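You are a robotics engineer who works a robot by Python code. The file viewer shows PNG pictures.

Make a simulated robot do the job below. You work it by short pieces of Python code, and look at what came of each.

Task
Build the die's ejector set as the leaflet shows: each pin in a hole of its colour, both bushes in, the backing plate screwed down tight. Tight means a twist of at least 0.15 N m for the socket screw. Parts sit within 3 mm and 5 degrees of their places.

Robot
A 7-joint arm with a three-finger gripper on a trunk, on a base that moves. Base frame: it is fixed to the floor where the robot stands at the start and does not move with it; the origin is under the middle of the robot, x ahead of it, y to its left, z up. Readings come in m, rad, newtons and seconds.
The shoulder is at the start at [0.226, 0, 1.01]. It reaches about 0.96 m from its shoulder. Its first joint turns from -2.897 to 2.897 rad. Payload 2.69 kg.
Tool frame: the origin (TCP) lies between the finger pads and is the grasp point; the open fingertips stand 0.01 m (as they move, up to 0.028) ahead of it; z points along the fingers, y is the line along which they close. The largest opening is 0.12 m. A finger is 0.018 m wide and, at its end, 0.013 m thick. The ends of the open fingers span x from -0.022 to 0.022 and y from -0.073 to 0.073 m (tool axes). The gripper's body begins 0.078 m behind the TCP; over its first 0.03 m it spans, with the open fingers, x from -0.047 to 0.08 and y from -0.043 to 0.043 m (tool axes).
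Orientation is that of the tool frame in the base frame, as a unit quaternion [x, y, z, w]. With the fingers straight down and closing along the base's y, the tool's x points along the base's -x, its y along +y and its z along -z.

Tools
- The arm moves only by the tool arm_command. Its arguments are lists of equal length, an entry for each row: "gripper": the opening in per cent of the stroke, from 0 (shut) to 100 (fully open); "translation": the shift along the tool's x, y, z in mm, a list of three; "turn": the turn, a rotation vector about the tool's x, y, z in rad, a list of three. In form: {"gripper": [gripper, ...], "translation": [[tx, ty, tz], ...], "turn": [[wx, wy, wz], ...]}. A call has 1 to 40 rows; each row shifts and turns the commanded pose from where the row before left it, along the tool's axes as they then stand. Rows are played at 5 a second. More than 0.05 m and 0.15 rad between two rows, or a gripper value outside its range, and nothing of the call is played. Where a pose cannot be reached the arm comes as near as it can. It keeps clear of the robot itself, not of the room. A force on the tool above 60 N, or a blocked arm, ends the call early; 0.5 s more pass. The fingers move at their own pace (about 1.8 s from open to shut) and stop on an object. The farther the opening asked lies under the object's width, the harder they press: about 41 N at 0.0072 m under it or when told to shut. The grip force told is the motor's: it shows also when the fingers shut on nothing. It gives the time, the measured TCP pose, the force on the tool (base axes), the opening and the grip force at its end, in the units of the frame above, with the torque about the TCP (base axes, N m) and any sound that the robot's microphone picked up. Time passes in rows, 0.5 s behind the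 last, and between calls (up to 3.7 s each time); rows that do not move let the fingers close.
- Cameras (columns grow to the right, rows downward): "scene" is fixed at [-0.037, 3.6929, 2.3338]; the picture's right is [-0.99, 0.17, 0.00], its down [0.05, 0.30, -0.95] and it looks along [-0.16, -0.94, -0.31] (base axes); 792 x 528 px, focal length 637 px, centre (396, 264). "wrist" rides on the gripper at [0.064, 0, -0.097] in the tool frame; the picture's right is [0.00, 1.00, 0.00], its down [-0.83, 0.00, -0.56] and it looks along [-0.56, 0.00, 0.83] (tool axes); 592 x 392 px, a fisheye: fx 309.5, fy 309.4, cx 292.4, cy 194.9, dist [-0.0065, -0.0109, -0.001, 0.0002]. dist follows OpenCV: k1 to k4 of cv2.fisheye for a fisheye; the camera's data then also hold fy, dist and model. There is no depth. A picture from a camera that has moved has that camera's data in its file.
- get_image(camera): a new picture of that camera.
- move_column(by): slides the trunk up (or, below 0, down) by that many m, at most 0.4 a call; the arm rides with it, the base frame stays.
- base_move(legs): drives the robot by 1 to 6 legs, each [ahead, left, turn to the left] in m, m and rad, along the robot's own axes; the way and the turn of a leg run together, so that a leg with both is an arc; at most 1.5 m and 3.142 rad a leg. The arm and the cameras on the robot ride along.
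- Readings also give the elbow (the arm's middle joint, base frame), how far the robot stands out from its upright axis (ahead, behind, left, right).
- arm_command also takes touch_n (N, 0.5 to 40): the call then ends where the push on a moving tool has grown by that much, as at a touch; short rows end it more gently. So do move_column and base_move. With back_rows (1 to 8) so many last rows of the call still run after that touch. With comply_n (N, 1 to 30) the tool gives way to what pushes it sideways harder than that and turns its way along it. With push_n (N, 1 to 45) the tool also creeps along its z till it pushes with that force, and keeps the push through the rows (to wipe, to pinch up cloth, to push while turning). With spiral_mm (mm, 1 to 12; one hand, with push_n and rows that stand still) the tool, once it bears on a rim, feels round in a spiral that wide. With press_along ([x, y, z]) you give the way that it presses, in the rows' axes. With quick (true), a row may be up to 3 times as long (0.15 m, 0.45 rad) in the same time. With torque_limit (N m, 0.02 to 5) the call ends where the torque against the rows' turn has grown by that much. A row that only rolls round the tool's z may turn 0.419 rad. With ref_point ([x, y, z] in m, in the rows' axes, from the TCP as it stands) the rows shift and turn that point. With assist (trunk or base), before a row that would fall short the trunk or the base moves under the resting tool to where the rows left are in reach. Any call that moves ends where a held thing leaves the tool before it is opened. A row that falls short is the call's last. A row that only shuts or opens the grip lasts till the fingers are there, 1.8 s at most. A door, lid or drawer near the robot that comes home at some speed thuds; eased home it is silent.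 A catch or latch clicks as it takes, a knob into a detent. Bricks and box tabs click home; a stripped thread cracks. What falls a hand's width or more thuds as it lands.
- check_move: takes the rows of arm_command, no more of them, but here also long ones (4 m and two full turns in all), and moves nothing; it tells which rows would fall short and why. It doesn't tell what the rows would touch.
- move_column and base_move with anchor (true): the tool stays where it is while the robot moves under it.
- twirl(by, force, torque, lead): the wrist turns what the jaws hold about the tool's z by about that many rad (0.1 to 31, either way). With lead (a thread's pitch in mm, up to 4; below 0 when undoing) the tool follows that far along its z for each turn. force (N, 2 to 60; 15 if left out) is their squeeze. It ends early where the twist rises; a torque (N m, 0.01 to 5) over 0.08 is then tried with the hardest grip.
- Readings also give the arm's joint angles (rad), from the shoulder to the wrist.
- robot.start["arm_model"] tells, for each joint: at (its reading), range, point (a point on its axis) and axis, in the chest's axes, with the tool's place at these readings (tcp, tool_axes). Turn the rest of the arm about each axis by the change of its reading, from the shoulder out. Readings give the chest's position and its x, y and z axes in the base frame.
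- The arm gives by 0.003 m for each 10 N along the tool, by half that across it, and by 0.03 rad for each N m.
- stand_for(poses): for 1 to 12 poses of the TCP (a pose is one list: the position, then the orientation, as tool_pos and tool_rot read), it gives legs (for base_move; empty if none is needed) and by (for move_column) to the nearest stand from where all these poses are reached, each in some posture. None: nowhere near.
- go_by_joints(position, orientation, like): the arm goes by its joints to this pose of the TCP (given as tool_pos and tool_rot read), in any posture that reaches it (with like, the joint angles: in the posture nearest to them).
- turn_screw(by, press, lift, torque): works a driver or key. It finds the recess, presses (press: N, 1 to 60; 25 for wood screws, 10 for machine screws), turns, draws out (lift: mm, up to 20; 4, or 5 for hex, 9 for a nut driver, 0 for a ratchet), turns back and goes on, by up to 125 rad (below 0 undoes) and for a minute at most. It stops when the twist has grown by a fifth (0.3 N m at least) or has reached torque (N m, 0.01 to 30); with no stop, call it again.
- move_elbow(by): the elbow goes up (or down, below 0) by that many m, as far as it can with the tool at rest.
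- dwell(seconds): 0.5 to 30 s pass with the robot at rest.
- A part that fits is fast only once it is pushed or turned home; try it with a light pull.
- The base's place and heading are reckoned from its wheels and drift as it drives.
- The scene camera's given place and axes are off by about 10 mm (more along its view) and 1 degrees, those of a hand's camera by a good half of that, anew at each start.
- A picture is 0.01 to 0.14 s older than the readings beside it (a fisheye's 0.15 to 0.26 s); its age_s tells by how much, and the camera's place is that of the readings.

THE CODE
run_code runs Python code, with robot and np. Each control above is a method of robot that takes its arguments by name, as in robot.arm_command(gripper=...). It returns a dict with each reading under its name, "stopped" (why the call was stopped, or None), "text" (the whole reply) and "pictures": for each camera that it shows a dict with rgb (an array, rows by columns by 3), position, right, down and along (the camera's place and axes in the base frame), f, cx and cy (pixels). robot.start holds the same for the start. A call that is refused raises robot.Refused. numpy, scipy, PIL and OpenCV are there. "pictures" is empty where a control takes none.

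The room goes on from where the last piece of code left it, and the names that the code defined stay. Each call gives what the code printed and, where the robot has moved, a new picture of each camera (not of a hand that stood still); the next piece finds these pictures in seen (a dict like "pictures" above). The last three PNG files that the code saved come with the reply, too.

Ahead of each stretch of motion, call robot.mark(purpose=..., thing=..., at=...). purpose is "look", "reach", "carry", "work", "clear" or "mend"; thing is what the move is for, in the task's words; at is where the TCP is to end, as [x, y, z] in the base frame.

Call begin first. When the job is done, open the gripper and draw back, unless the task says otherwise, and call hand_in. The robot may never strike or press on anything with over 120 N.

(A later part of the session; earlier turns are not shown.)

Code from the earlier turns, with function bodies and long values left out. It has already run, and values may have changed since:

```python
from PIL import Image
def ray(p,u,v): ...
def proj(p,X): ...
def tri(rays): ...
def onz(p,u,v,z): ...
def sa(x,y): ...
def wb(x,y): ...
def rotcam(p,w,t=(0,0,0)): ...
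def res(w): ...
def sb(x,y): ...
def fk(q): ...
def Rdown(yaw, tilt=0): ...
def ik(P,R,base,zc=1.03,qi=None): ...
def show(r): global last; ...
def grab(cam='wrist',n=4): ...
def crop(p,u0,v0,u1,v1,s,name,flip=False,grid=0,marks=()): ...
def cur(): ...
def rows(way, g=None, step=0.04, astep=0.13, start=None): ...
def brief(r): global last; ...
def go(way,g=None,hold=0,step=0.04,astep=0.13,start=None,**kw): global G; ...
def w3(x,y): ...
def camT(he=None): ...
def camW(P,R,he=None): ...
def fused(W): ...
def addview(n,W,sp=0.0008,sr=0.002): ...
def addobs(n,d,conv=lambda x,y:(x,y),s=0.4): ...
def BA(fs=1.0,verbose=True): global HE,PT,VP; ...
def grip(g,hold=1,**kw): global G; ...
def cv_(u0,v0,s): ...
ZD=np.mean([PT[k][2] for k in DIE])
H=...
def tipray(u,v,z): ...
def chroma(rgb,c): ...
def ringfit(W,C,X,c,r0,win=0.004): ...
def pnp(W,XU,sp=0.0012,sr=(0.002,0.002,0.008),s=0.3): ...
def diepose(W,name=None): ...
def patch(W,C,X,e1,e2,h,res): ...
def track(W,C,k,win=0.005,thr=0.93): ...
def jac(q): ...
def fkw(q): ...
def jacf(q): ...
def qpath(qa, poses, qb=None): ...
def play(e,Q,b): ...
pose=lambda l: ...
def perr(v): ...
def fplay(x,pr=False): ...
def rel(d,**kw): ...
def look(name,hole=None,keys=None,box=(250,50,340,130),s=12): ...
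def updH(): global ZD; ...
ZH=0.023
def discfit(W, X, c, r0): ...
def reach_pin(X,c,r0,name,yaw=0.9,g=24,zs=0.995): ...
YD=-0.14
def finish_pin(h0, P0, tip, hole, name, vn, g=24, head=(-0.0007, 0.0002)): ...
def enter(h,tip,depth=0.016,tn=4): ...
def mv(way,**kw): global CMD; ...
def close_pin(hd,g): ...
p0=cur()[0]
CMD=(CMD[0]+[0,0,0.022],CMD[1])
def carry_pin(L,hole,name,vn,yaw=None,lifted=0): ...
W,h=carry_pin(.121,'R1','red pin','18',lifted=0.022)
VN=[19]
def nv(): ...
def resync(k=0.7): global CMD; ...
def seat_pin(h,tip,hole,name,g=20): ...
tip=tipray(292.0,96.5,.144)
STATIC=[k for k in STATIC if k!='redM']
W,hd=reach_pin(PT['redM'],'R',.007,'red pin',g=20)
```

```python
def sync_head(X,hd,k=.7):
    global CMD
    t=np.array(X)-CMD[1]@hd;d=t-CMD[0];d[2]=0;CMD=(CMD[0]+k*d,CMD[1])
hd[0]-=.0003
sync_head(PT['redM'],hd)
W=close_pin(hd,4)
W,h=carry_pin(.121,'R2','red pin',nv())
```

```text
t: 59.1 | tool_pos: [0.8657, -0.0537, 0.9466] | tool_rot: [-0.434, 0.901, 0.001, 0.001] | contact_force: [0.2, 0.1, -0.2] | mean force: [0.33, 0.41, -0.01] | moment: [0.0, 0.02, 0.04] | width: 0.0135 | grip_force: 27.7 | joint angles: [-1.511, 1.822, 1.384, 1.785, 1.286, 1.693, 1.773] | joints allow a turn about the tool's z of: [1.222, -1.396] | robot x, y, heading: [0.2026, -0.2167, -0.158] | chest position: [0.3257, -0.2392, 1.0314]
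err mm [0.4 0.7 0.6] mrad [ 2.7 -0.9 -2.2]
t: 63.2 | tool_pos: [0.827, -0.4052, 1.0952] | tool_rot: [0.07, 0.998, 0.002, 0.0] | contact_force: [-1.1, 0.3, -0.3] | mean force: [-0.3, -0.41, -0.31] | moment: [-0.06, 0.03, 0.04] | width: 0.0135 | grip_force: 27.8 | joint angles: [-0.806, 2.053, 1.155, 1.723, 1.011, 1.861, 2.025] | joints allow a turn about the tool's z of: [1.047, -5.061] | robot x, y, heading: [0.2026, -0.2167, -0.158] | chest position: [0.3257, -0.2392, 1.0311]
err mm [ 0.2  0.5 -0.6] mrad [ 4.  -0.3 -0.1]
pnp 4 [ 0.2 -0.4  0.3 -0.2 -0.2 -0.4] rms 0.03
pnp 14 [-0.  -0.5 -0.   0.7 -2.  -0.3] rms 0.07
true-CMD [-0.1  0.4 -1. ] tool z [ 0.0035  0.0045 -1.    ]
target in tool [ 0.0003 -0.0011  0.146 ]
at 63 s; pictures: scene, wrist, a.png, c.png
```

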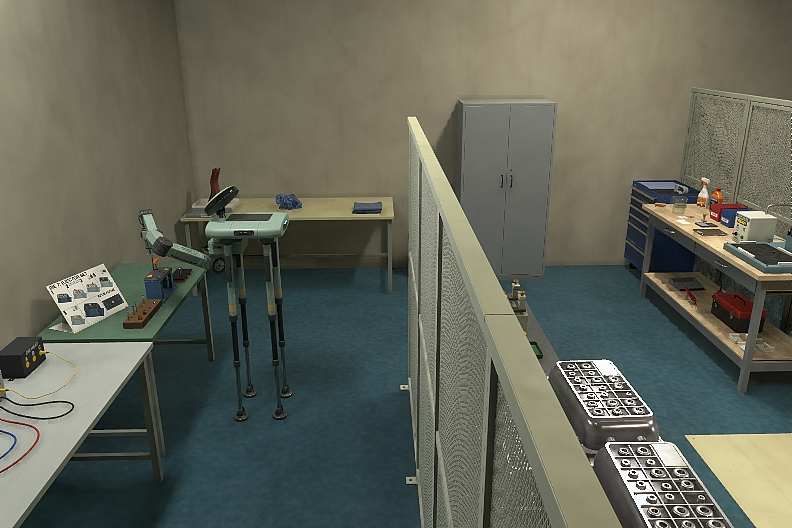

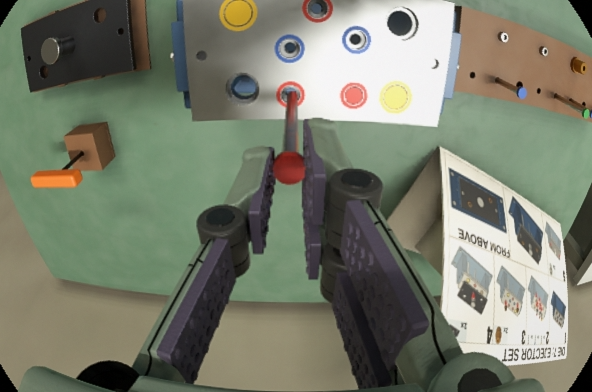

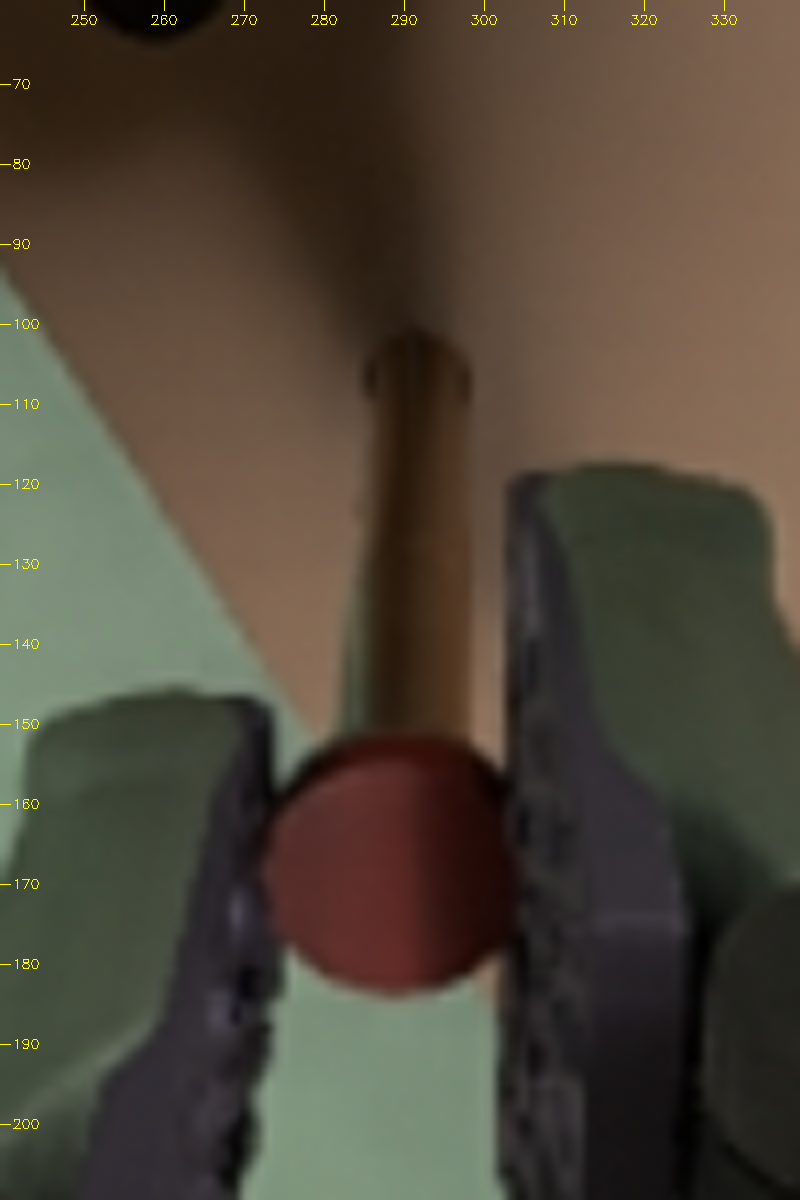

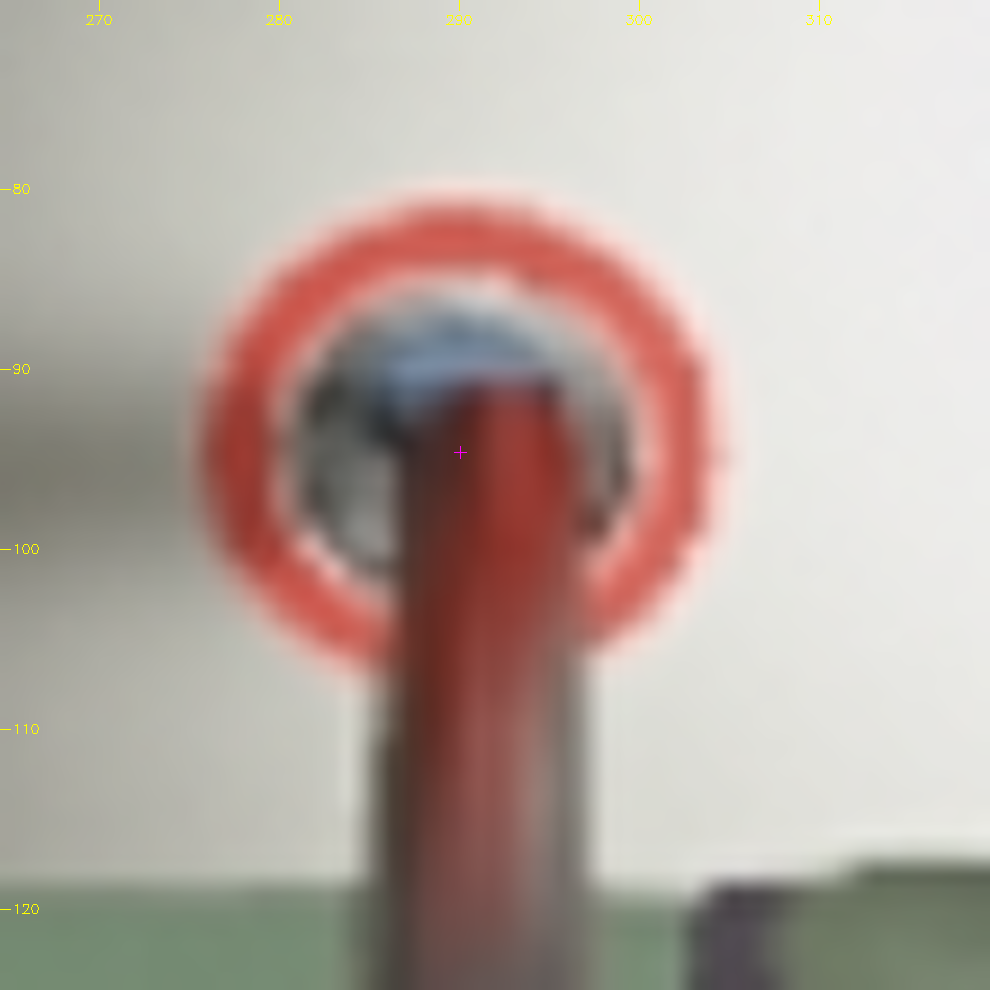

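```python
def seat_pin(h,tip,hole,name,g=20,head=(-.0007,.0003)):
    resync()
    for i in range(3):
        d=h-tip
        if np.hypot(*d[:2])<.0007: break
        rel([d[0],d[1],max(0,d[2]+.002) if np.hypot(*d[:2])<.0025 else 0],hold=3)
        W,h=look(nv(),hole,box=(265,70,320,125),s=14)
    else: return False
    Image.open('c.png').save('b.png')
    P0=CMD[0].copy()
    if enter(h,tip):
        finish_pin(h,P0+[0,0,.0005],tip,hole,name,nv(),g=g,head=head);return True
    brief(robot.dwell(seconds=0.5));look(nv(),hole,box=(265,70,320,125),s=18)
    return False
tip=tipray(291.8,95.2,.1445)
print(seat_pin(h,tip,'R2','red pin',head=(.0002,.0002)))
```

```text
t: 64.2 | tool_pos: [0.8256, -0.4059, 1.0932] | tool_rot: [0.07, 0.998, 0.002, 0.0] | contact_force: [-0.6, 0.1, -0.2] | mean force: [0.31, 0.1, -0.58] | moment: [-0.02, -0.01, 0.02] | width: 0.0135 | grip_force: 28.5 | joint angles: [-0.803, 2.051, 1.159, 1.728, 1.012, 1.855, 2.018] | joints allow a turn about the tool's z of: [1.047, -5.061] | robot x, y, heading: [0.2026, -0.2167, -0.158] | chest position: [0.3257, -0.2392, 1.0311]
err mm [-0.9  0.9  1.5] mrad [ 4.  -0.3 -0.1]
pnp 4 [ 0.3 -1.1  0.3 -0.6 -0.2  0.4] rms 0.03
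pnp 15 [ 0.  -1.2  0.2 -0.4 -1.7 -0.1] rms 0.07
true-CMD [-0.8 -0.3  1.1] tool z [ 0.003   0.0038 -1.    ]
target in tool [-0.0006  0.0009  0.1439]
t: 65.0 | tool_pos: [0.8256, -0.406, 1.0921] | tool_rot: [0.07, 0.998, 0.002, 0.0] | contact_force: [0.8, 0.1, -0.3] | mean force: [0.25, -0.04, -0.42] | moment: [0.01, -0.01, -0.01] | width: 0.0135 | grip_force: 28.8 | joint angles: [-0.805, 2.049, 1.161, 1.731, 1.014, 1.854, 2.018] | joints allow a turn about the tool's z of: [1.047, -5.061] | robot x, y, heading: [0.2026, -0.2167, -0.158] | chest position: [0.3257, -0.2392, 1.0311]
err mm [-1.8  0.2  1.8] mrad [ 4.  -0.3 -0.1]
pnp 4 [ 0.2 -1.1 -0.1 -0.6 -0.1  0.8] rms 0.03
pnp 15 [ 0.1 -1.2 -0.1 -0.1 -0.9  0.6] rms 0.06
true-CMD [-1.4 -1.   1.1] tool z [ 0.0025  0.0042 -1.    ]
target in tool [-0.0003  0.0009  0.1425]
t: 65.9 | tool_pos: [0.8278, -0.405, 1.0928] | tool_rot: [0.07, 0.998, 0.002, 0.0] | contact_force: [0.2, -0.9, -0.9] | mean force: [0.44, 0.19, -0.4] | moment: [-0.03, 0.01, -0.02] | width: 0.0135 | grip_force: 28.6 | joint angles: [-0.805, 2.047, 1.162, 1.73, 1.016, 1.854, 2.021] | joints allow a turn about the tool's z of: [1.047, -5.061] | robot x, y, heading: [0.2026, -0.2167, -0.158] | chest position: [0.3257, -0.2392, 1.0311]
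err mm [-0.2  0.6  2.6] mrad [ 4.  -0.3 -0.1]
pnp 4 [-0.4 -0.6 -0.5 -0.4  0.2  0.4] rms 0.03
pnp 14 [-0.6 -0.7 -0.9  0.6 -1.3  0.5] rms 0.09
true-CMD [-0.8 -0.8  0.8] tool z [ 0.0029  0.0048 -1.    ]
target in tool [ 0.0008 -0.0001  0.1422]
False
at 66 s; pictures: scene, wrist, c.png
```

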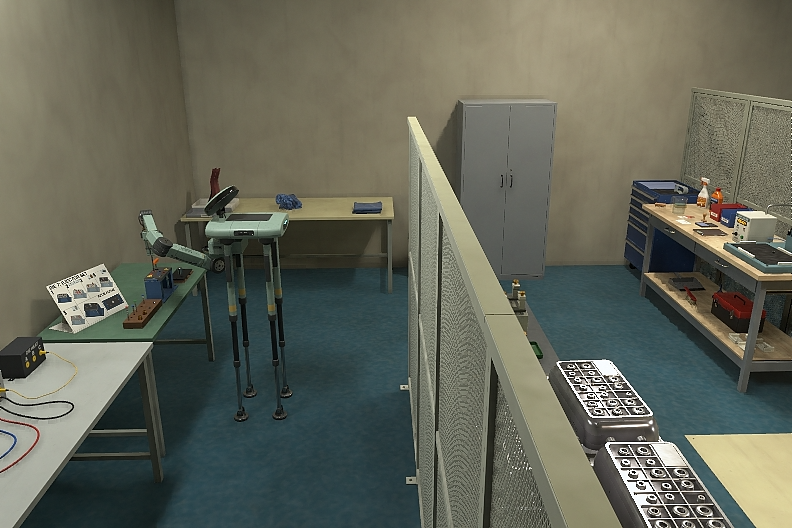

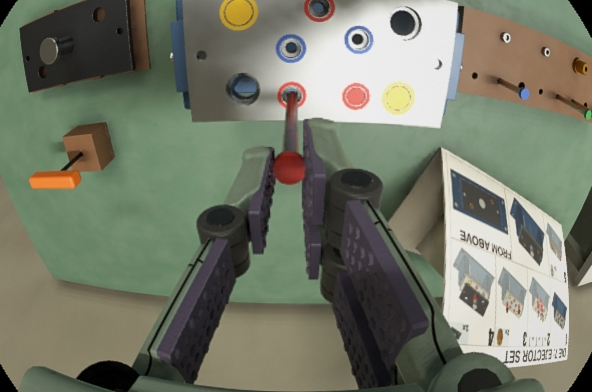

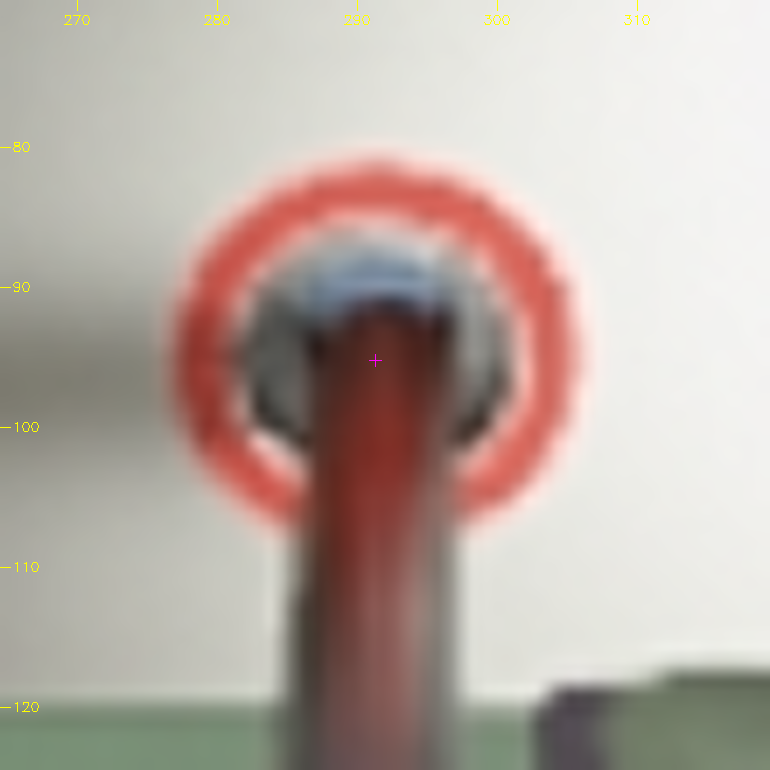

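```python
def enter(h,tip,depth=0.016,tn=5):
    d=np.array(h)-tip;print('tip',tip,'shift',d)
    p=CMD[0]+CMD[1]@np.r_[d[:2]*.7,0];zb=CMD[0][2]-d[2]-depth
    r=mv([(p,None),(np.r_[p[:2],zb],None)],step=0.004,touch_n=tn)
    return not r['stopped']
def seat_pin(h,tip,hole,name,g=20,head=(-.0007,.0003)):
    resync()
    for i in range(3):
        d=h-tip
        if np.hypot(*d[:2])<.001: break
        k=.8 if np.hypot(*d[:2])<.002 else .9
        rel([d[0]*k,d[1]*k,max(0,d[2]+.002) if np.hypot(*d[:2])<.0025 else 0],hold=3)
        W,h=look(nv(),hole,box=(265,70,320,125),s=14)
    Image.open('c.png').save('b.png')
    P0=CMD[0].copy()
    if enter(h,tip):
        finish_pin(h,P0+[0,0,.0005],tip,hole,name,nv(),g=g,head=head);return True
    brief(robot.dwell(seconds=0.5));look(nv(),hole,box=(265,70,320,125),s=18)
    return False
def hlast(k):
    P,R=VP[list(VP)[-1]];return R.T@((H[k] if isinstance(k,str) else k)-P)
print(seat_pin(hlast('R2'),tip,'R2','red pin',head=(.0002,.0002)))
```

```text
tip [0.0002 0.0002 0.1445] shift [ 0.0006 -0.0004 -0.0023]
t: 67.3 | tool_pos: [0.8275, -0.4047, 1.0792] | tool_rot: [0.07, 0.998, 0.002, 0.0] | contact_force: [-0.1, 0.1, 0.0] | moment: [0.03, 0.01, -0.03] | width: 0.0135 | grip_force: 28.3 | joint angles: [-0.81, 2.03, 1.175, 1.758, 1.03, 1.834, 2.011] | joints allow a turn about the tool's z of: [1.047, -5.061] | robot x, y, heading: [0.2026, -0.2167, -0.158] | chest position: [0.3257, -0.2392, 1.0311]
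err mm [0.5 1.6 2.1] mrad [ 4.  -0.3 -0.1]
t: 69.4 | tool_pos: [0.8272, -0.4058, 0.984] | tool_rot: [0.07, 0.998, -0.001, 0.0] | contact_force: [0.5, 0.5, -0.5] | moment: [0.01, -0.02, -0.01] | width: 0.0135 | grip_force: 28.0 | joint angles: [-0.836, 1.904, 1.292, 1.93, 1.159, 1.696, 1.958] | joints allow a turn about the tool's z of: [1.047, -5.061] | robot x, y, heading: [0.2026, -0.2167, -0.158] | chest position: [0.3258, -0.2392, 1.0311]
err mm [0.2 0.5 1.9] mrad [-2.   0.1 -0.1]
t: 70.2 | tool_pos: [0.8272, -0.4057, 0.9841] | tool_rot: [0.07, 0.998, -0.001, 0.001] | contact_force: [0.1, -0.6, 0.0] | mean force: [-0.08, -0.23, -0.24] | moment: [-0.03, -0.02, 0.02] | width: 0.0241 | grip_force: 0.1 | joint angles: [-0.836, 1.904, 1.292, 1.93, 1.159, 1.696, 1.958] | joints allow a turn about the tool's z of: [1.047, -5.061] | robot x, y, heading: [0.2026, -0.2167, -0.158] | chest position: [0.3257, -0.2392, 1.0311]
err mm [0.2 0.6 2. ] mrad [-2.1 -1.9 -0.1]
pnp 3 [-0.6 -0.6 -0.9 -0.4 -0.   0.1] rms 0.04
pnp 12 [-0.6 -0.6 -0.8  0.6 -0.6  0.4] rms 0.08
true-CMD [-0.1 -0.2  0.2] tool z [ 0.0016 -0.0019 -1.    ]
target in tool [0.0003 0.0008 0.0335]
True
at 70 s; pictures: scene, wrist, b.png, c.png
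```

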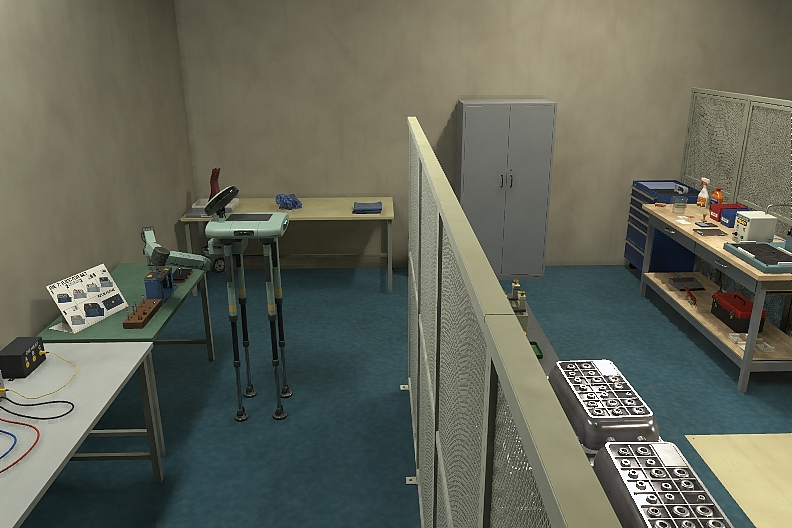

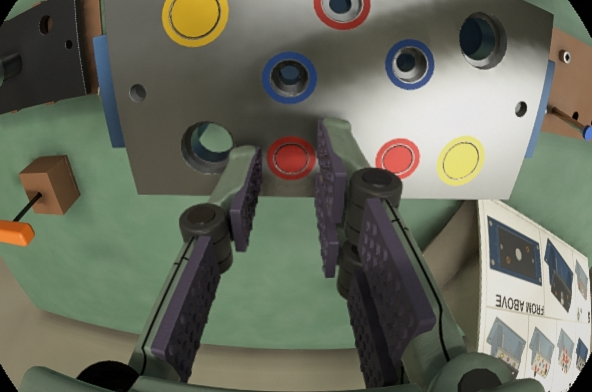

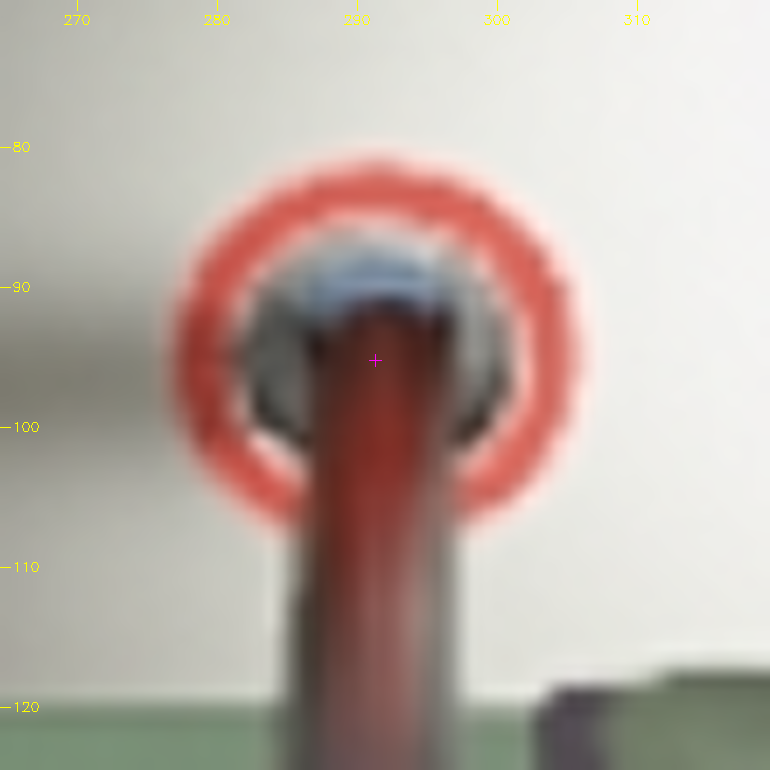

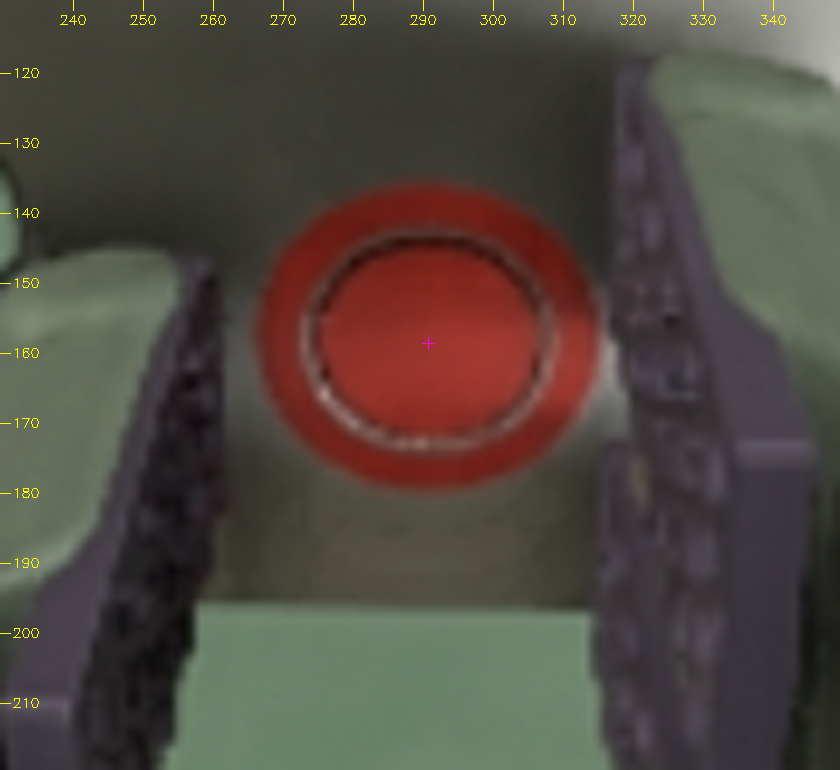

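```python
STATIC=[k for k in STATIC if k!='redL']
X=PT['redL'].copy();X[2]=.923
W,hd=reach_pin(X,'R',.007,'red pin',g=20)
WredL=W
Image.open('c.png').save('b.png')
assert np.hypot(*hd[:2])<.004
sync_head(X,hd,.4)
W=close_pin(hd,4)
W,h=carry_pin(.121,'R3','red pin',nv())
```

```text
t: 74.4 | tool_pos: [0.8911, 0.1123, 0.9475] | tool_rot: [-0.432, 0.902, 0.0, 0.003] | contact_force: [-0.1, -0.7, 0.0] | mean force: [0.11, 0.09, -0.33] | moment: [0.0, 0.01, 0.02] | width: 0.0241 | grip_force: 0.1 | joint angles: [-1.503, 1.763, 1.407, 1.326, 1.422, 1.766, 2.234] | joints allow a turn about the tool's z of: [0.698, -4.189] | robot x, y, heading: [0.2026, -0.2167, -0.158] | chest position: [0.3252, -0.2394, 1.0304]
err mm [ 1.5 -0.1  1.5] mrad [ 2.6 -5.4 -6.7]
head (array([ 0.0003, -0.    ,  0.023 ]), np.float64(0.006705157453147289))
t: 75.6 | tool_pos: [0.8912, 0.1122, 0.9475] | tool_rot: [-0.432, 0.902, 0.0, 0.003] | contact_force: [0.5, 0.1, -1.1] | mean force: [-0.11, 0.11, 0.38] | moment: [0.02, -0.01, -0.02] | width: 0.013 | grip_force: 32.6 | joint angles: [-1.503, 1.763, 1.407, 1.328, 1.422, 1.766, 2.234] | joints allow a turn about the tool's z of: [0.698, -4.189] | robot x, y, heading: [0.2026, -0.2167, -0.158] | chest position: [0.3252, -0.2394, 1.0304]
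err mm [1.6 0.6 1.5] mrad [ 2.6 -5.4 -6.7]
t: 80.3 | tool_pos: [0.7599, -0.3765, 1.097] | tool_rot: [0.07, 0.998, -0.001, 0.0] | contact_force: [0.2, 0.9, -0.9] | mean force: [0.33, -0.09, -0.55] | moment: [0.02, 0.0, 0.02] | width: 0.013 | grip_force: 31.8 | joint angles: [-0.979, 2.063, 1.028, 1.939, 0.897, 1.826, 1.936] | joints allow a turn about the tool's z of: [1.047, -4.887] | robot x, y, heading: [0.2025, -0.2167, -0.158] | chest position: [0.327, -0.2393, 1.0318]
err mm [-1.  -0.2  1.2] mrad [-2.   0.1 -0.1]
pnp 3 [-0.1 -1.1  0.  -0.7  0.2  0.5] rms 0.03
pnp 12 [-0.1 -1.3 -0.5  0.9 -1.  -0.2] rms 0.09
true-CMD [-1.  -1.4 -0.4] tool z [ 0.002  -0.0014 -1.    ]
target in tool [-0.0004  0.0017  0.1466]
at 80 s; pictures: scene, wrist, b.png, a.png, c.png
```

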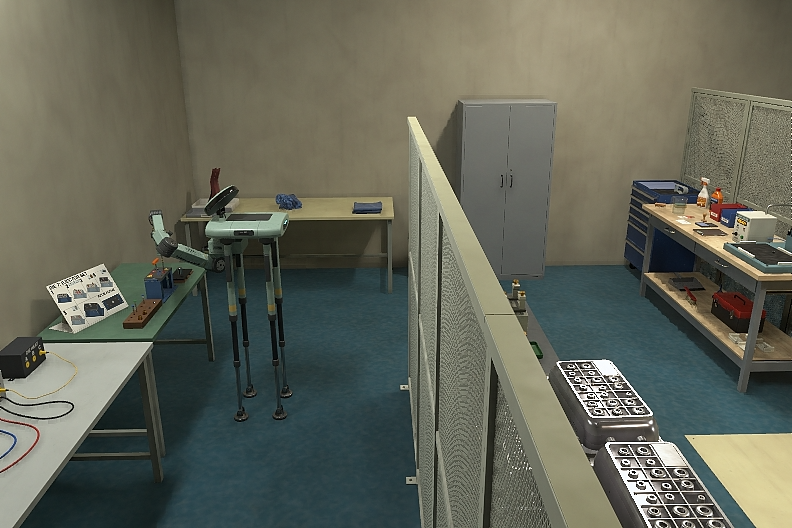

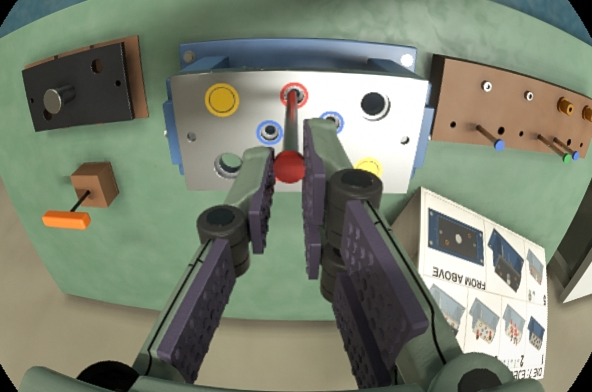

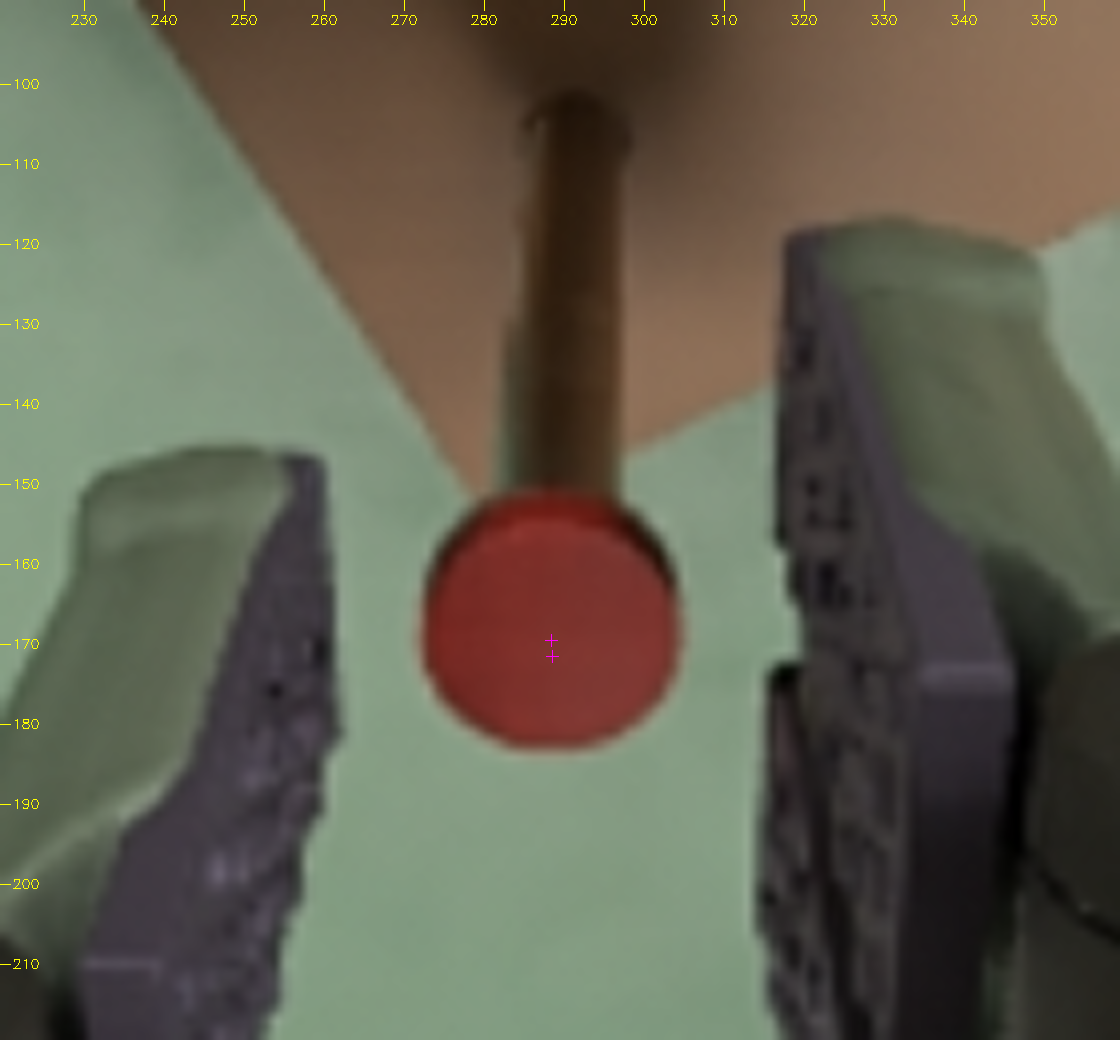

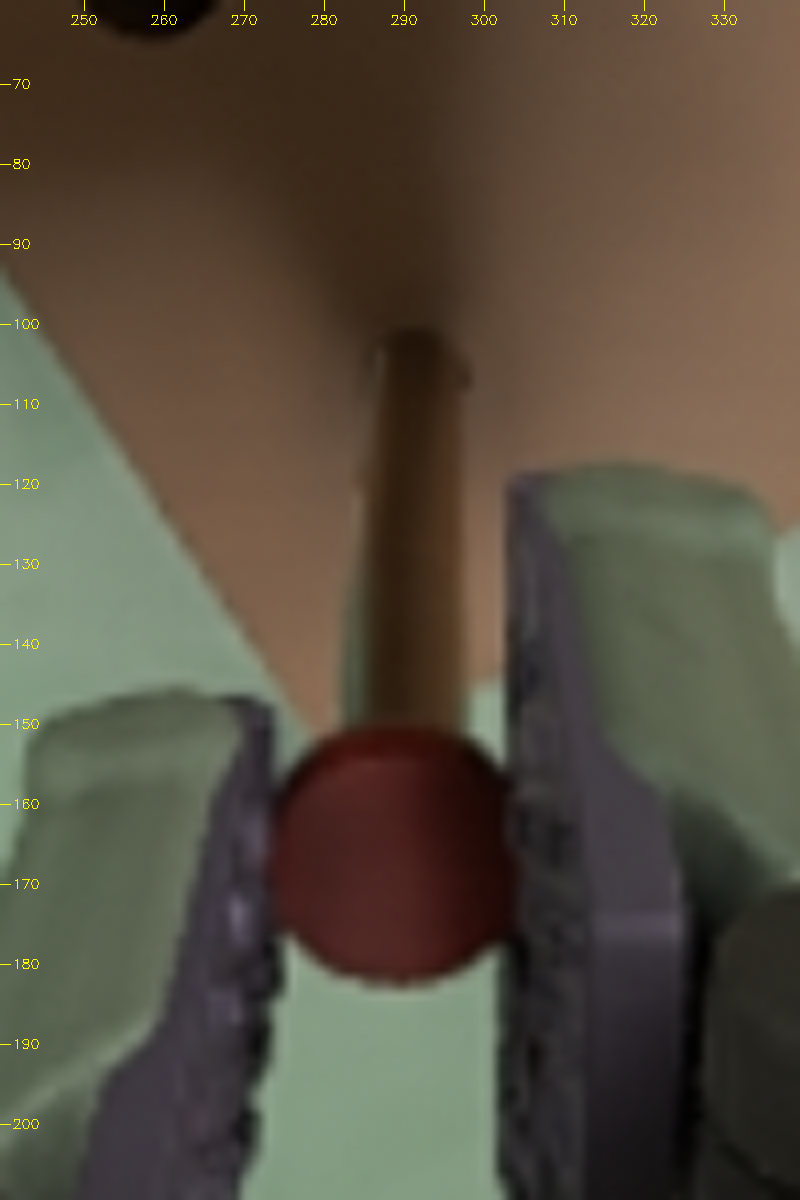

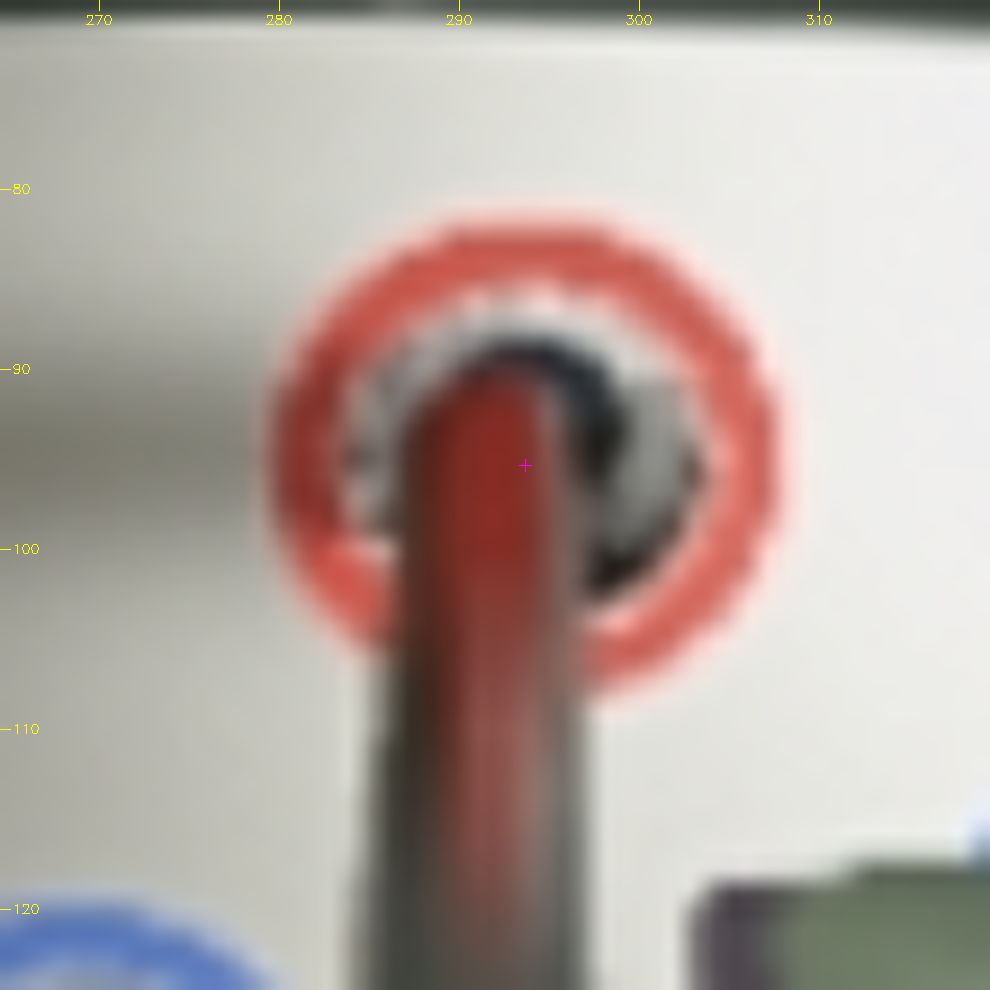

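```python
tip=tipray(291.7,94.7,.1455)
print(seat_pin(h,tip,'R3','red pin',head=(0,.0002)))
```

```text
t: 81.2 | tool_pos: [0.7609, -0.3756, 1.093] | tool_rot: [0.069, 0.998, -0.001, -0.001] | contact_force: [0.1, 0.4, -1.1] | mean force: [-0.06, -0.03, -0.43] | moment: [0.01, 0.01, -0.02] | width: 0.013 | grip_force: 33.2 | joint angles: [-0.984, 2.058, 1.03, 1.946, 0.901, 1.824, 1.937] | joints allow a turn about the tool's z of: [1.047, -4.887] | robot x, y, heading: [0.2026, -0.2167, -0.158] | chest position: [0.3269, -0.2393, 1.0318]
err mm [-0.2  0.6  0.6] mrad [-1.9  2.1  1.9]
pnp 3 [ 0.  -0.1  0.9 -0.3 -0.   1.5] rms 0.08
pnp 12 [-0.1 -0.1  0.2 -0.5 -2.2 -1. ] rms 0.10
true-CMD [-0.6  0.7  0.6] tool z [ 0.0018 -0.0011 -1.    ]
target in tool [-0.0003 -0.0007  0.1442]
t: 82.1 | tool_pos: [0.7615, -0.3754, 1.0938] | tool_rot: [0.069, 0.998, -0.001, 0.0] | contact_force: [-0.5, 0.3, -0.4] | mean force: [0.08, 0.32, -0.88] | moment: [-0.03, 0.01, 0.03] | width: 0.013 | grip_force: 31.8 | joint angles: [-0.979, 2.058, 1.033, 1.943, 0.902, 1.824, 1.937] | joints allow a turn about the tool's z of: [1.047, -4.887] | robot x, y, heading: [0.2026, -0.2167, -0.158] | chest position: [0.3269, -0.2393, 1.0318]
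err mm [-0.   1.5  2.1] mrad [-2.   0.1  1.9]
pnp 3 [-0.5 -0.7 -0.4 -0.5  0.4 -0.1] rms 0.03
pnp 11 [-0.6 -0.8 -0.5 -0.2 -1.  -1. ] rms 0.08
true-CMD [-0.3  0.4  1.6] tool z [ 0.0017 -0.0023 -1.    ]
target in tool [0.0006 0.0004 0.1445]
tip [0.0004 0.0001 0.1455] shift [ 0.0002  0.0002 -0.001 ]
t: 83.5 | tool_pos: [0.7619, -0.3763, 1.0794] | tool_rot: [0.069, 0.998, -0.001, 0.0] | contact_force: [-0.3, -0.9, -0.1] | moment: [0.0, -0.02, 0.03] | width: 0.013 | grip_force: 32.5 | joint angles: [-0.984, 2.039, 1.049, 1.974, 0.92, 1.803, 1.929] | joints allow a turn about the tool's z of: [1.222, -4.887] | robot x, y, heading: [0.2026, -0.2167, -0.158] | chest position: [0.3269, -0.2393, 1.0318]
err mm [0.5 0.4 2.7] mrad [-2.   0.1  1.9]
t: 85.6 | tool_pos: [0.7614, -0.3759, 0.9822] | tool_rot: [0.071, 0.998, -0.002, 0.0] | contact_force: [-1.0, -2.7, 0.1] | moment: [-0.07, 0.01, -0.02] | width: 0.013 | grip_force: 32.4 | joint angles: [-1.004, 1.932, 1.204, 2.157, 1.066, 1.651, 1.883] | joints allow a turn about the tool's z of: [1.222, -4.887] | robot x, y, heading: [0.2025, -0.2167, -0.158] | chest position: [0.3264, -0.2395, 1.0323]
err mm [0.4 0.8 1.5] mrad [-4.   0.3 -2. ]
t: 86.6 | tool_pos: [0.7621, -0.3752, 0.9828] | tool_rot: [0.07, 0.998, 0.002, 0.0] | contact_force: [-0.5, 0.1, -0.4] | mean force: [-0.29, -0.45, 0.05] | moment: [0.01, 0.02, 0.02] | width: 0.0241 | grip_force: 0.0 | joint angles: [-1.0, 1.937, 1.206, 2.155, 1.068, 1.655, 1.881] | joints allow a turn about the tool's z of: [1.222, -4.887] | robot x, y, heading: [0.2026, -0.2167, -0.158] | chest position: [0.3264, -0.2393, 1.0323]
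err mm [1.1 1.5 2.1] mrad [ 4.  -0.3 -0.1]
pnp 8 [-1.3  0.1 -1.  -2.5 -2.1  0.6] rms 0.11
true-CMD [-0.1  2.2  0.8] tool z [ 0.0036  0.0017 -1.    ]
target in tool [-0.0001 -0.0018  0.0327]
True
at 87 s; pictures: scene, wrist, b.png, c.png
```

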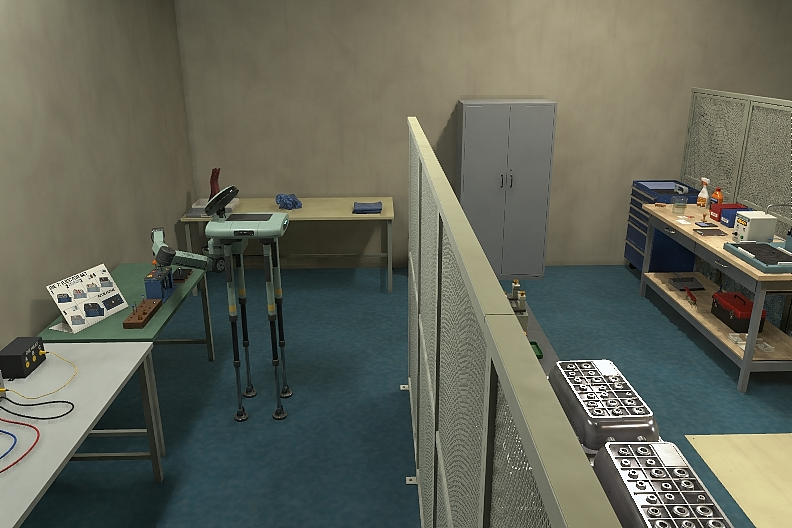

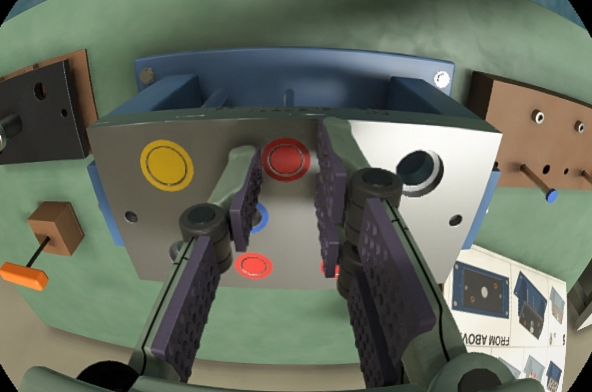

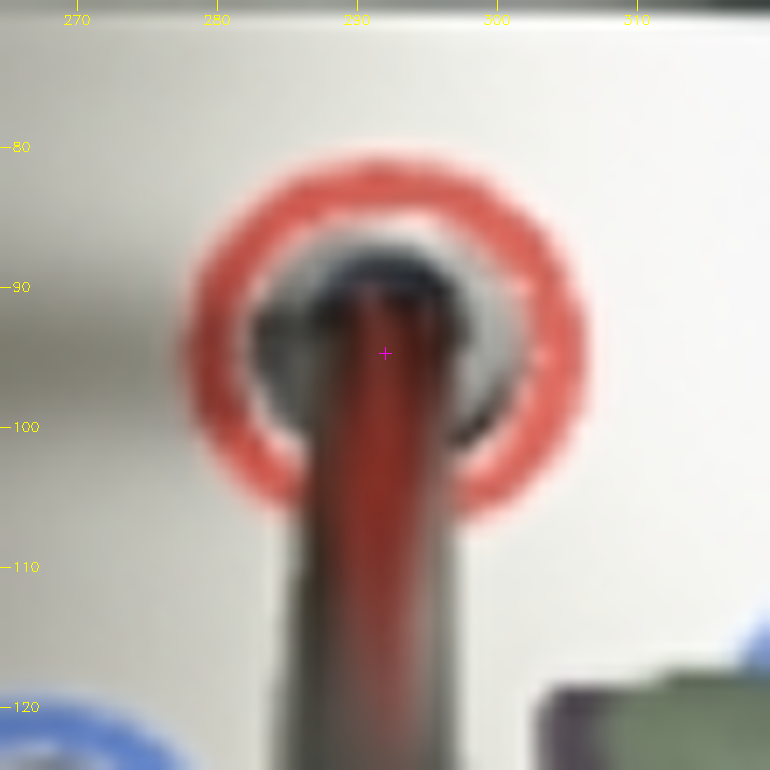

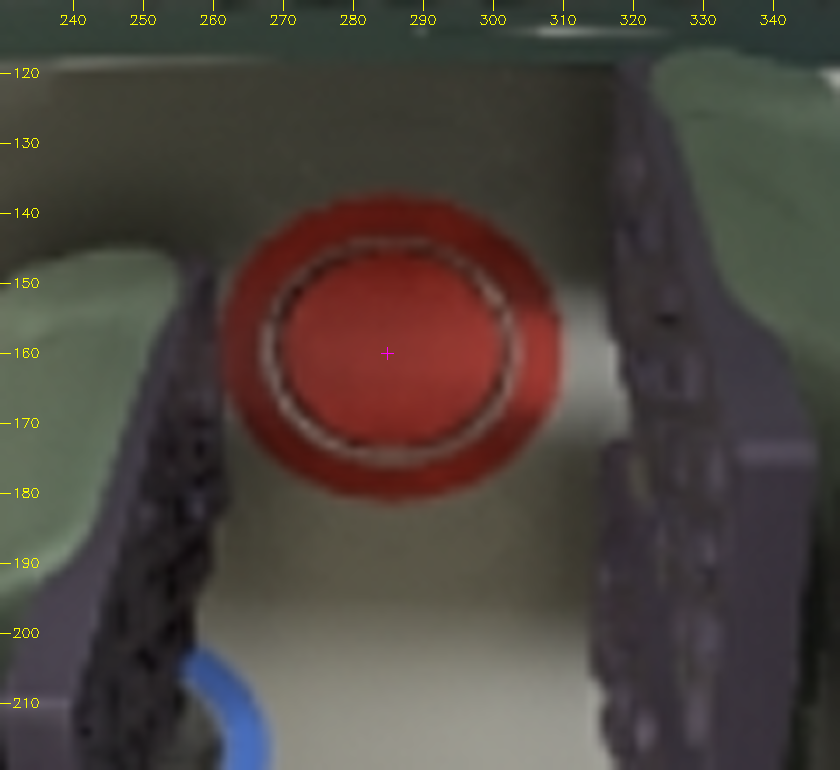

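```python
resync(.5)
STATIC=[k for k in STATIC if k!='blueR']
X=PT['blueR'].copy()
W,hd=reach_pin(X,'B',.007,'blue pin',g=20)
WblueR=W
Image.open('c.png').save('b.png')
assert np.hypot(*hd[:2])<.004
sync_head(X,hd,.3)
W=close_pin(hd,4)
W,h=carry_pin(.091,'B1','blue pin',nv())
```

```text
t: 90.1 | tool_pos: [0.8524, -0.1373, 0.9175] | tool_rot: [-0.432, 0.902, 0.0, 0.002] | contact_force: [0.4, 0.3, -0.8] | mean force: [0.27, 0.1, -0.49] | moment: [0.01, -0.01, -0.01] | width: 0.0241 | grip_force: 0.0 | joint angles: [-1.443, 1.848, 1.433, 1.963, 1.265, 1.588, 1.55] | joints allow a turn about the tool's z of: [1.396, -1.047] | robot x, y, heading: [0.2026, -0.2167, -0.158] | chest position: [0.3265, -0.2393, 1.0326]
err mm [-0.2 -0.   1.6] mrad [ 1.7 -3.6 -6.7]
head (array([-0.0009,  0.0003,  0.023 ]), np.float64(0.0069813902078004735))
t: 91.3 | tool_pos: [0.8524, -0.1374, 0.9175] | tool_rot: [-0.432, 0.902, 0.0, 0.002] | contact_force: [-0.1, 0.0, 0.1] | mean force: [-0.06, -0.09, 0.23] | moment: [-0.01, 0.02, 0.0] | width: 0.0128 | grip_force: 29.3 | joint angles: [-1.443, 1.848, 1.433, 1.963, 1.265, 1.588, 1.55] | joints allow a turn about the tool's z of: [1.396, -1.047] | robot x, y, heading: [0.2026, -0.2167, -0.158] | chest position: [0.3264, -0.2393, 1.0326]
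err mm [-0.2 -0.   1.6] mrad [ 1.7 -3.6 -6.7]
t: 95.2 | tool_pos: [0.7885, -0.351, 1.0663] | tool_rot: [0.074, 0.997, -0.002, -0.001] | contact_force: [-0.4, 0.4, 0.7] | mean force: [-0.36, -0.09, -0.41] | moment: [0.02, -0.02, 0.03] | width: 0.0128 | grip_force: 29.5 | joint angles: [-1.025, 2.004, 1.089, 1.95, 0.974, 1.805, 2.025] | joints allow a turn about the tool's z of: [1.047, -5.061] | robot x, y, heading: [0.2026, -0.2167, -0.158] | chest position: [0.3265, -0.2393, 1.0327]
err mm [ 0.1 -1.1  0.5] mrad [-3.9  2.3 -8.2]
pnp 2 [ 0.2 -0.6  0.2 -0.4 -0.1  0.9] rms 0.02
pnp 12 [ 0.3 -1.1 -0.3  2.2 -0.7  1.3] rms 0.09
true-CMD [-0.1 -2.2 -0.1] tool z [-0.0002 -0.0016 -1.    ]
target in tool [0.0002 0.0024 0.1169]
at 95 s; pictures: scene, wrist, b.png, a.png, c.png
```

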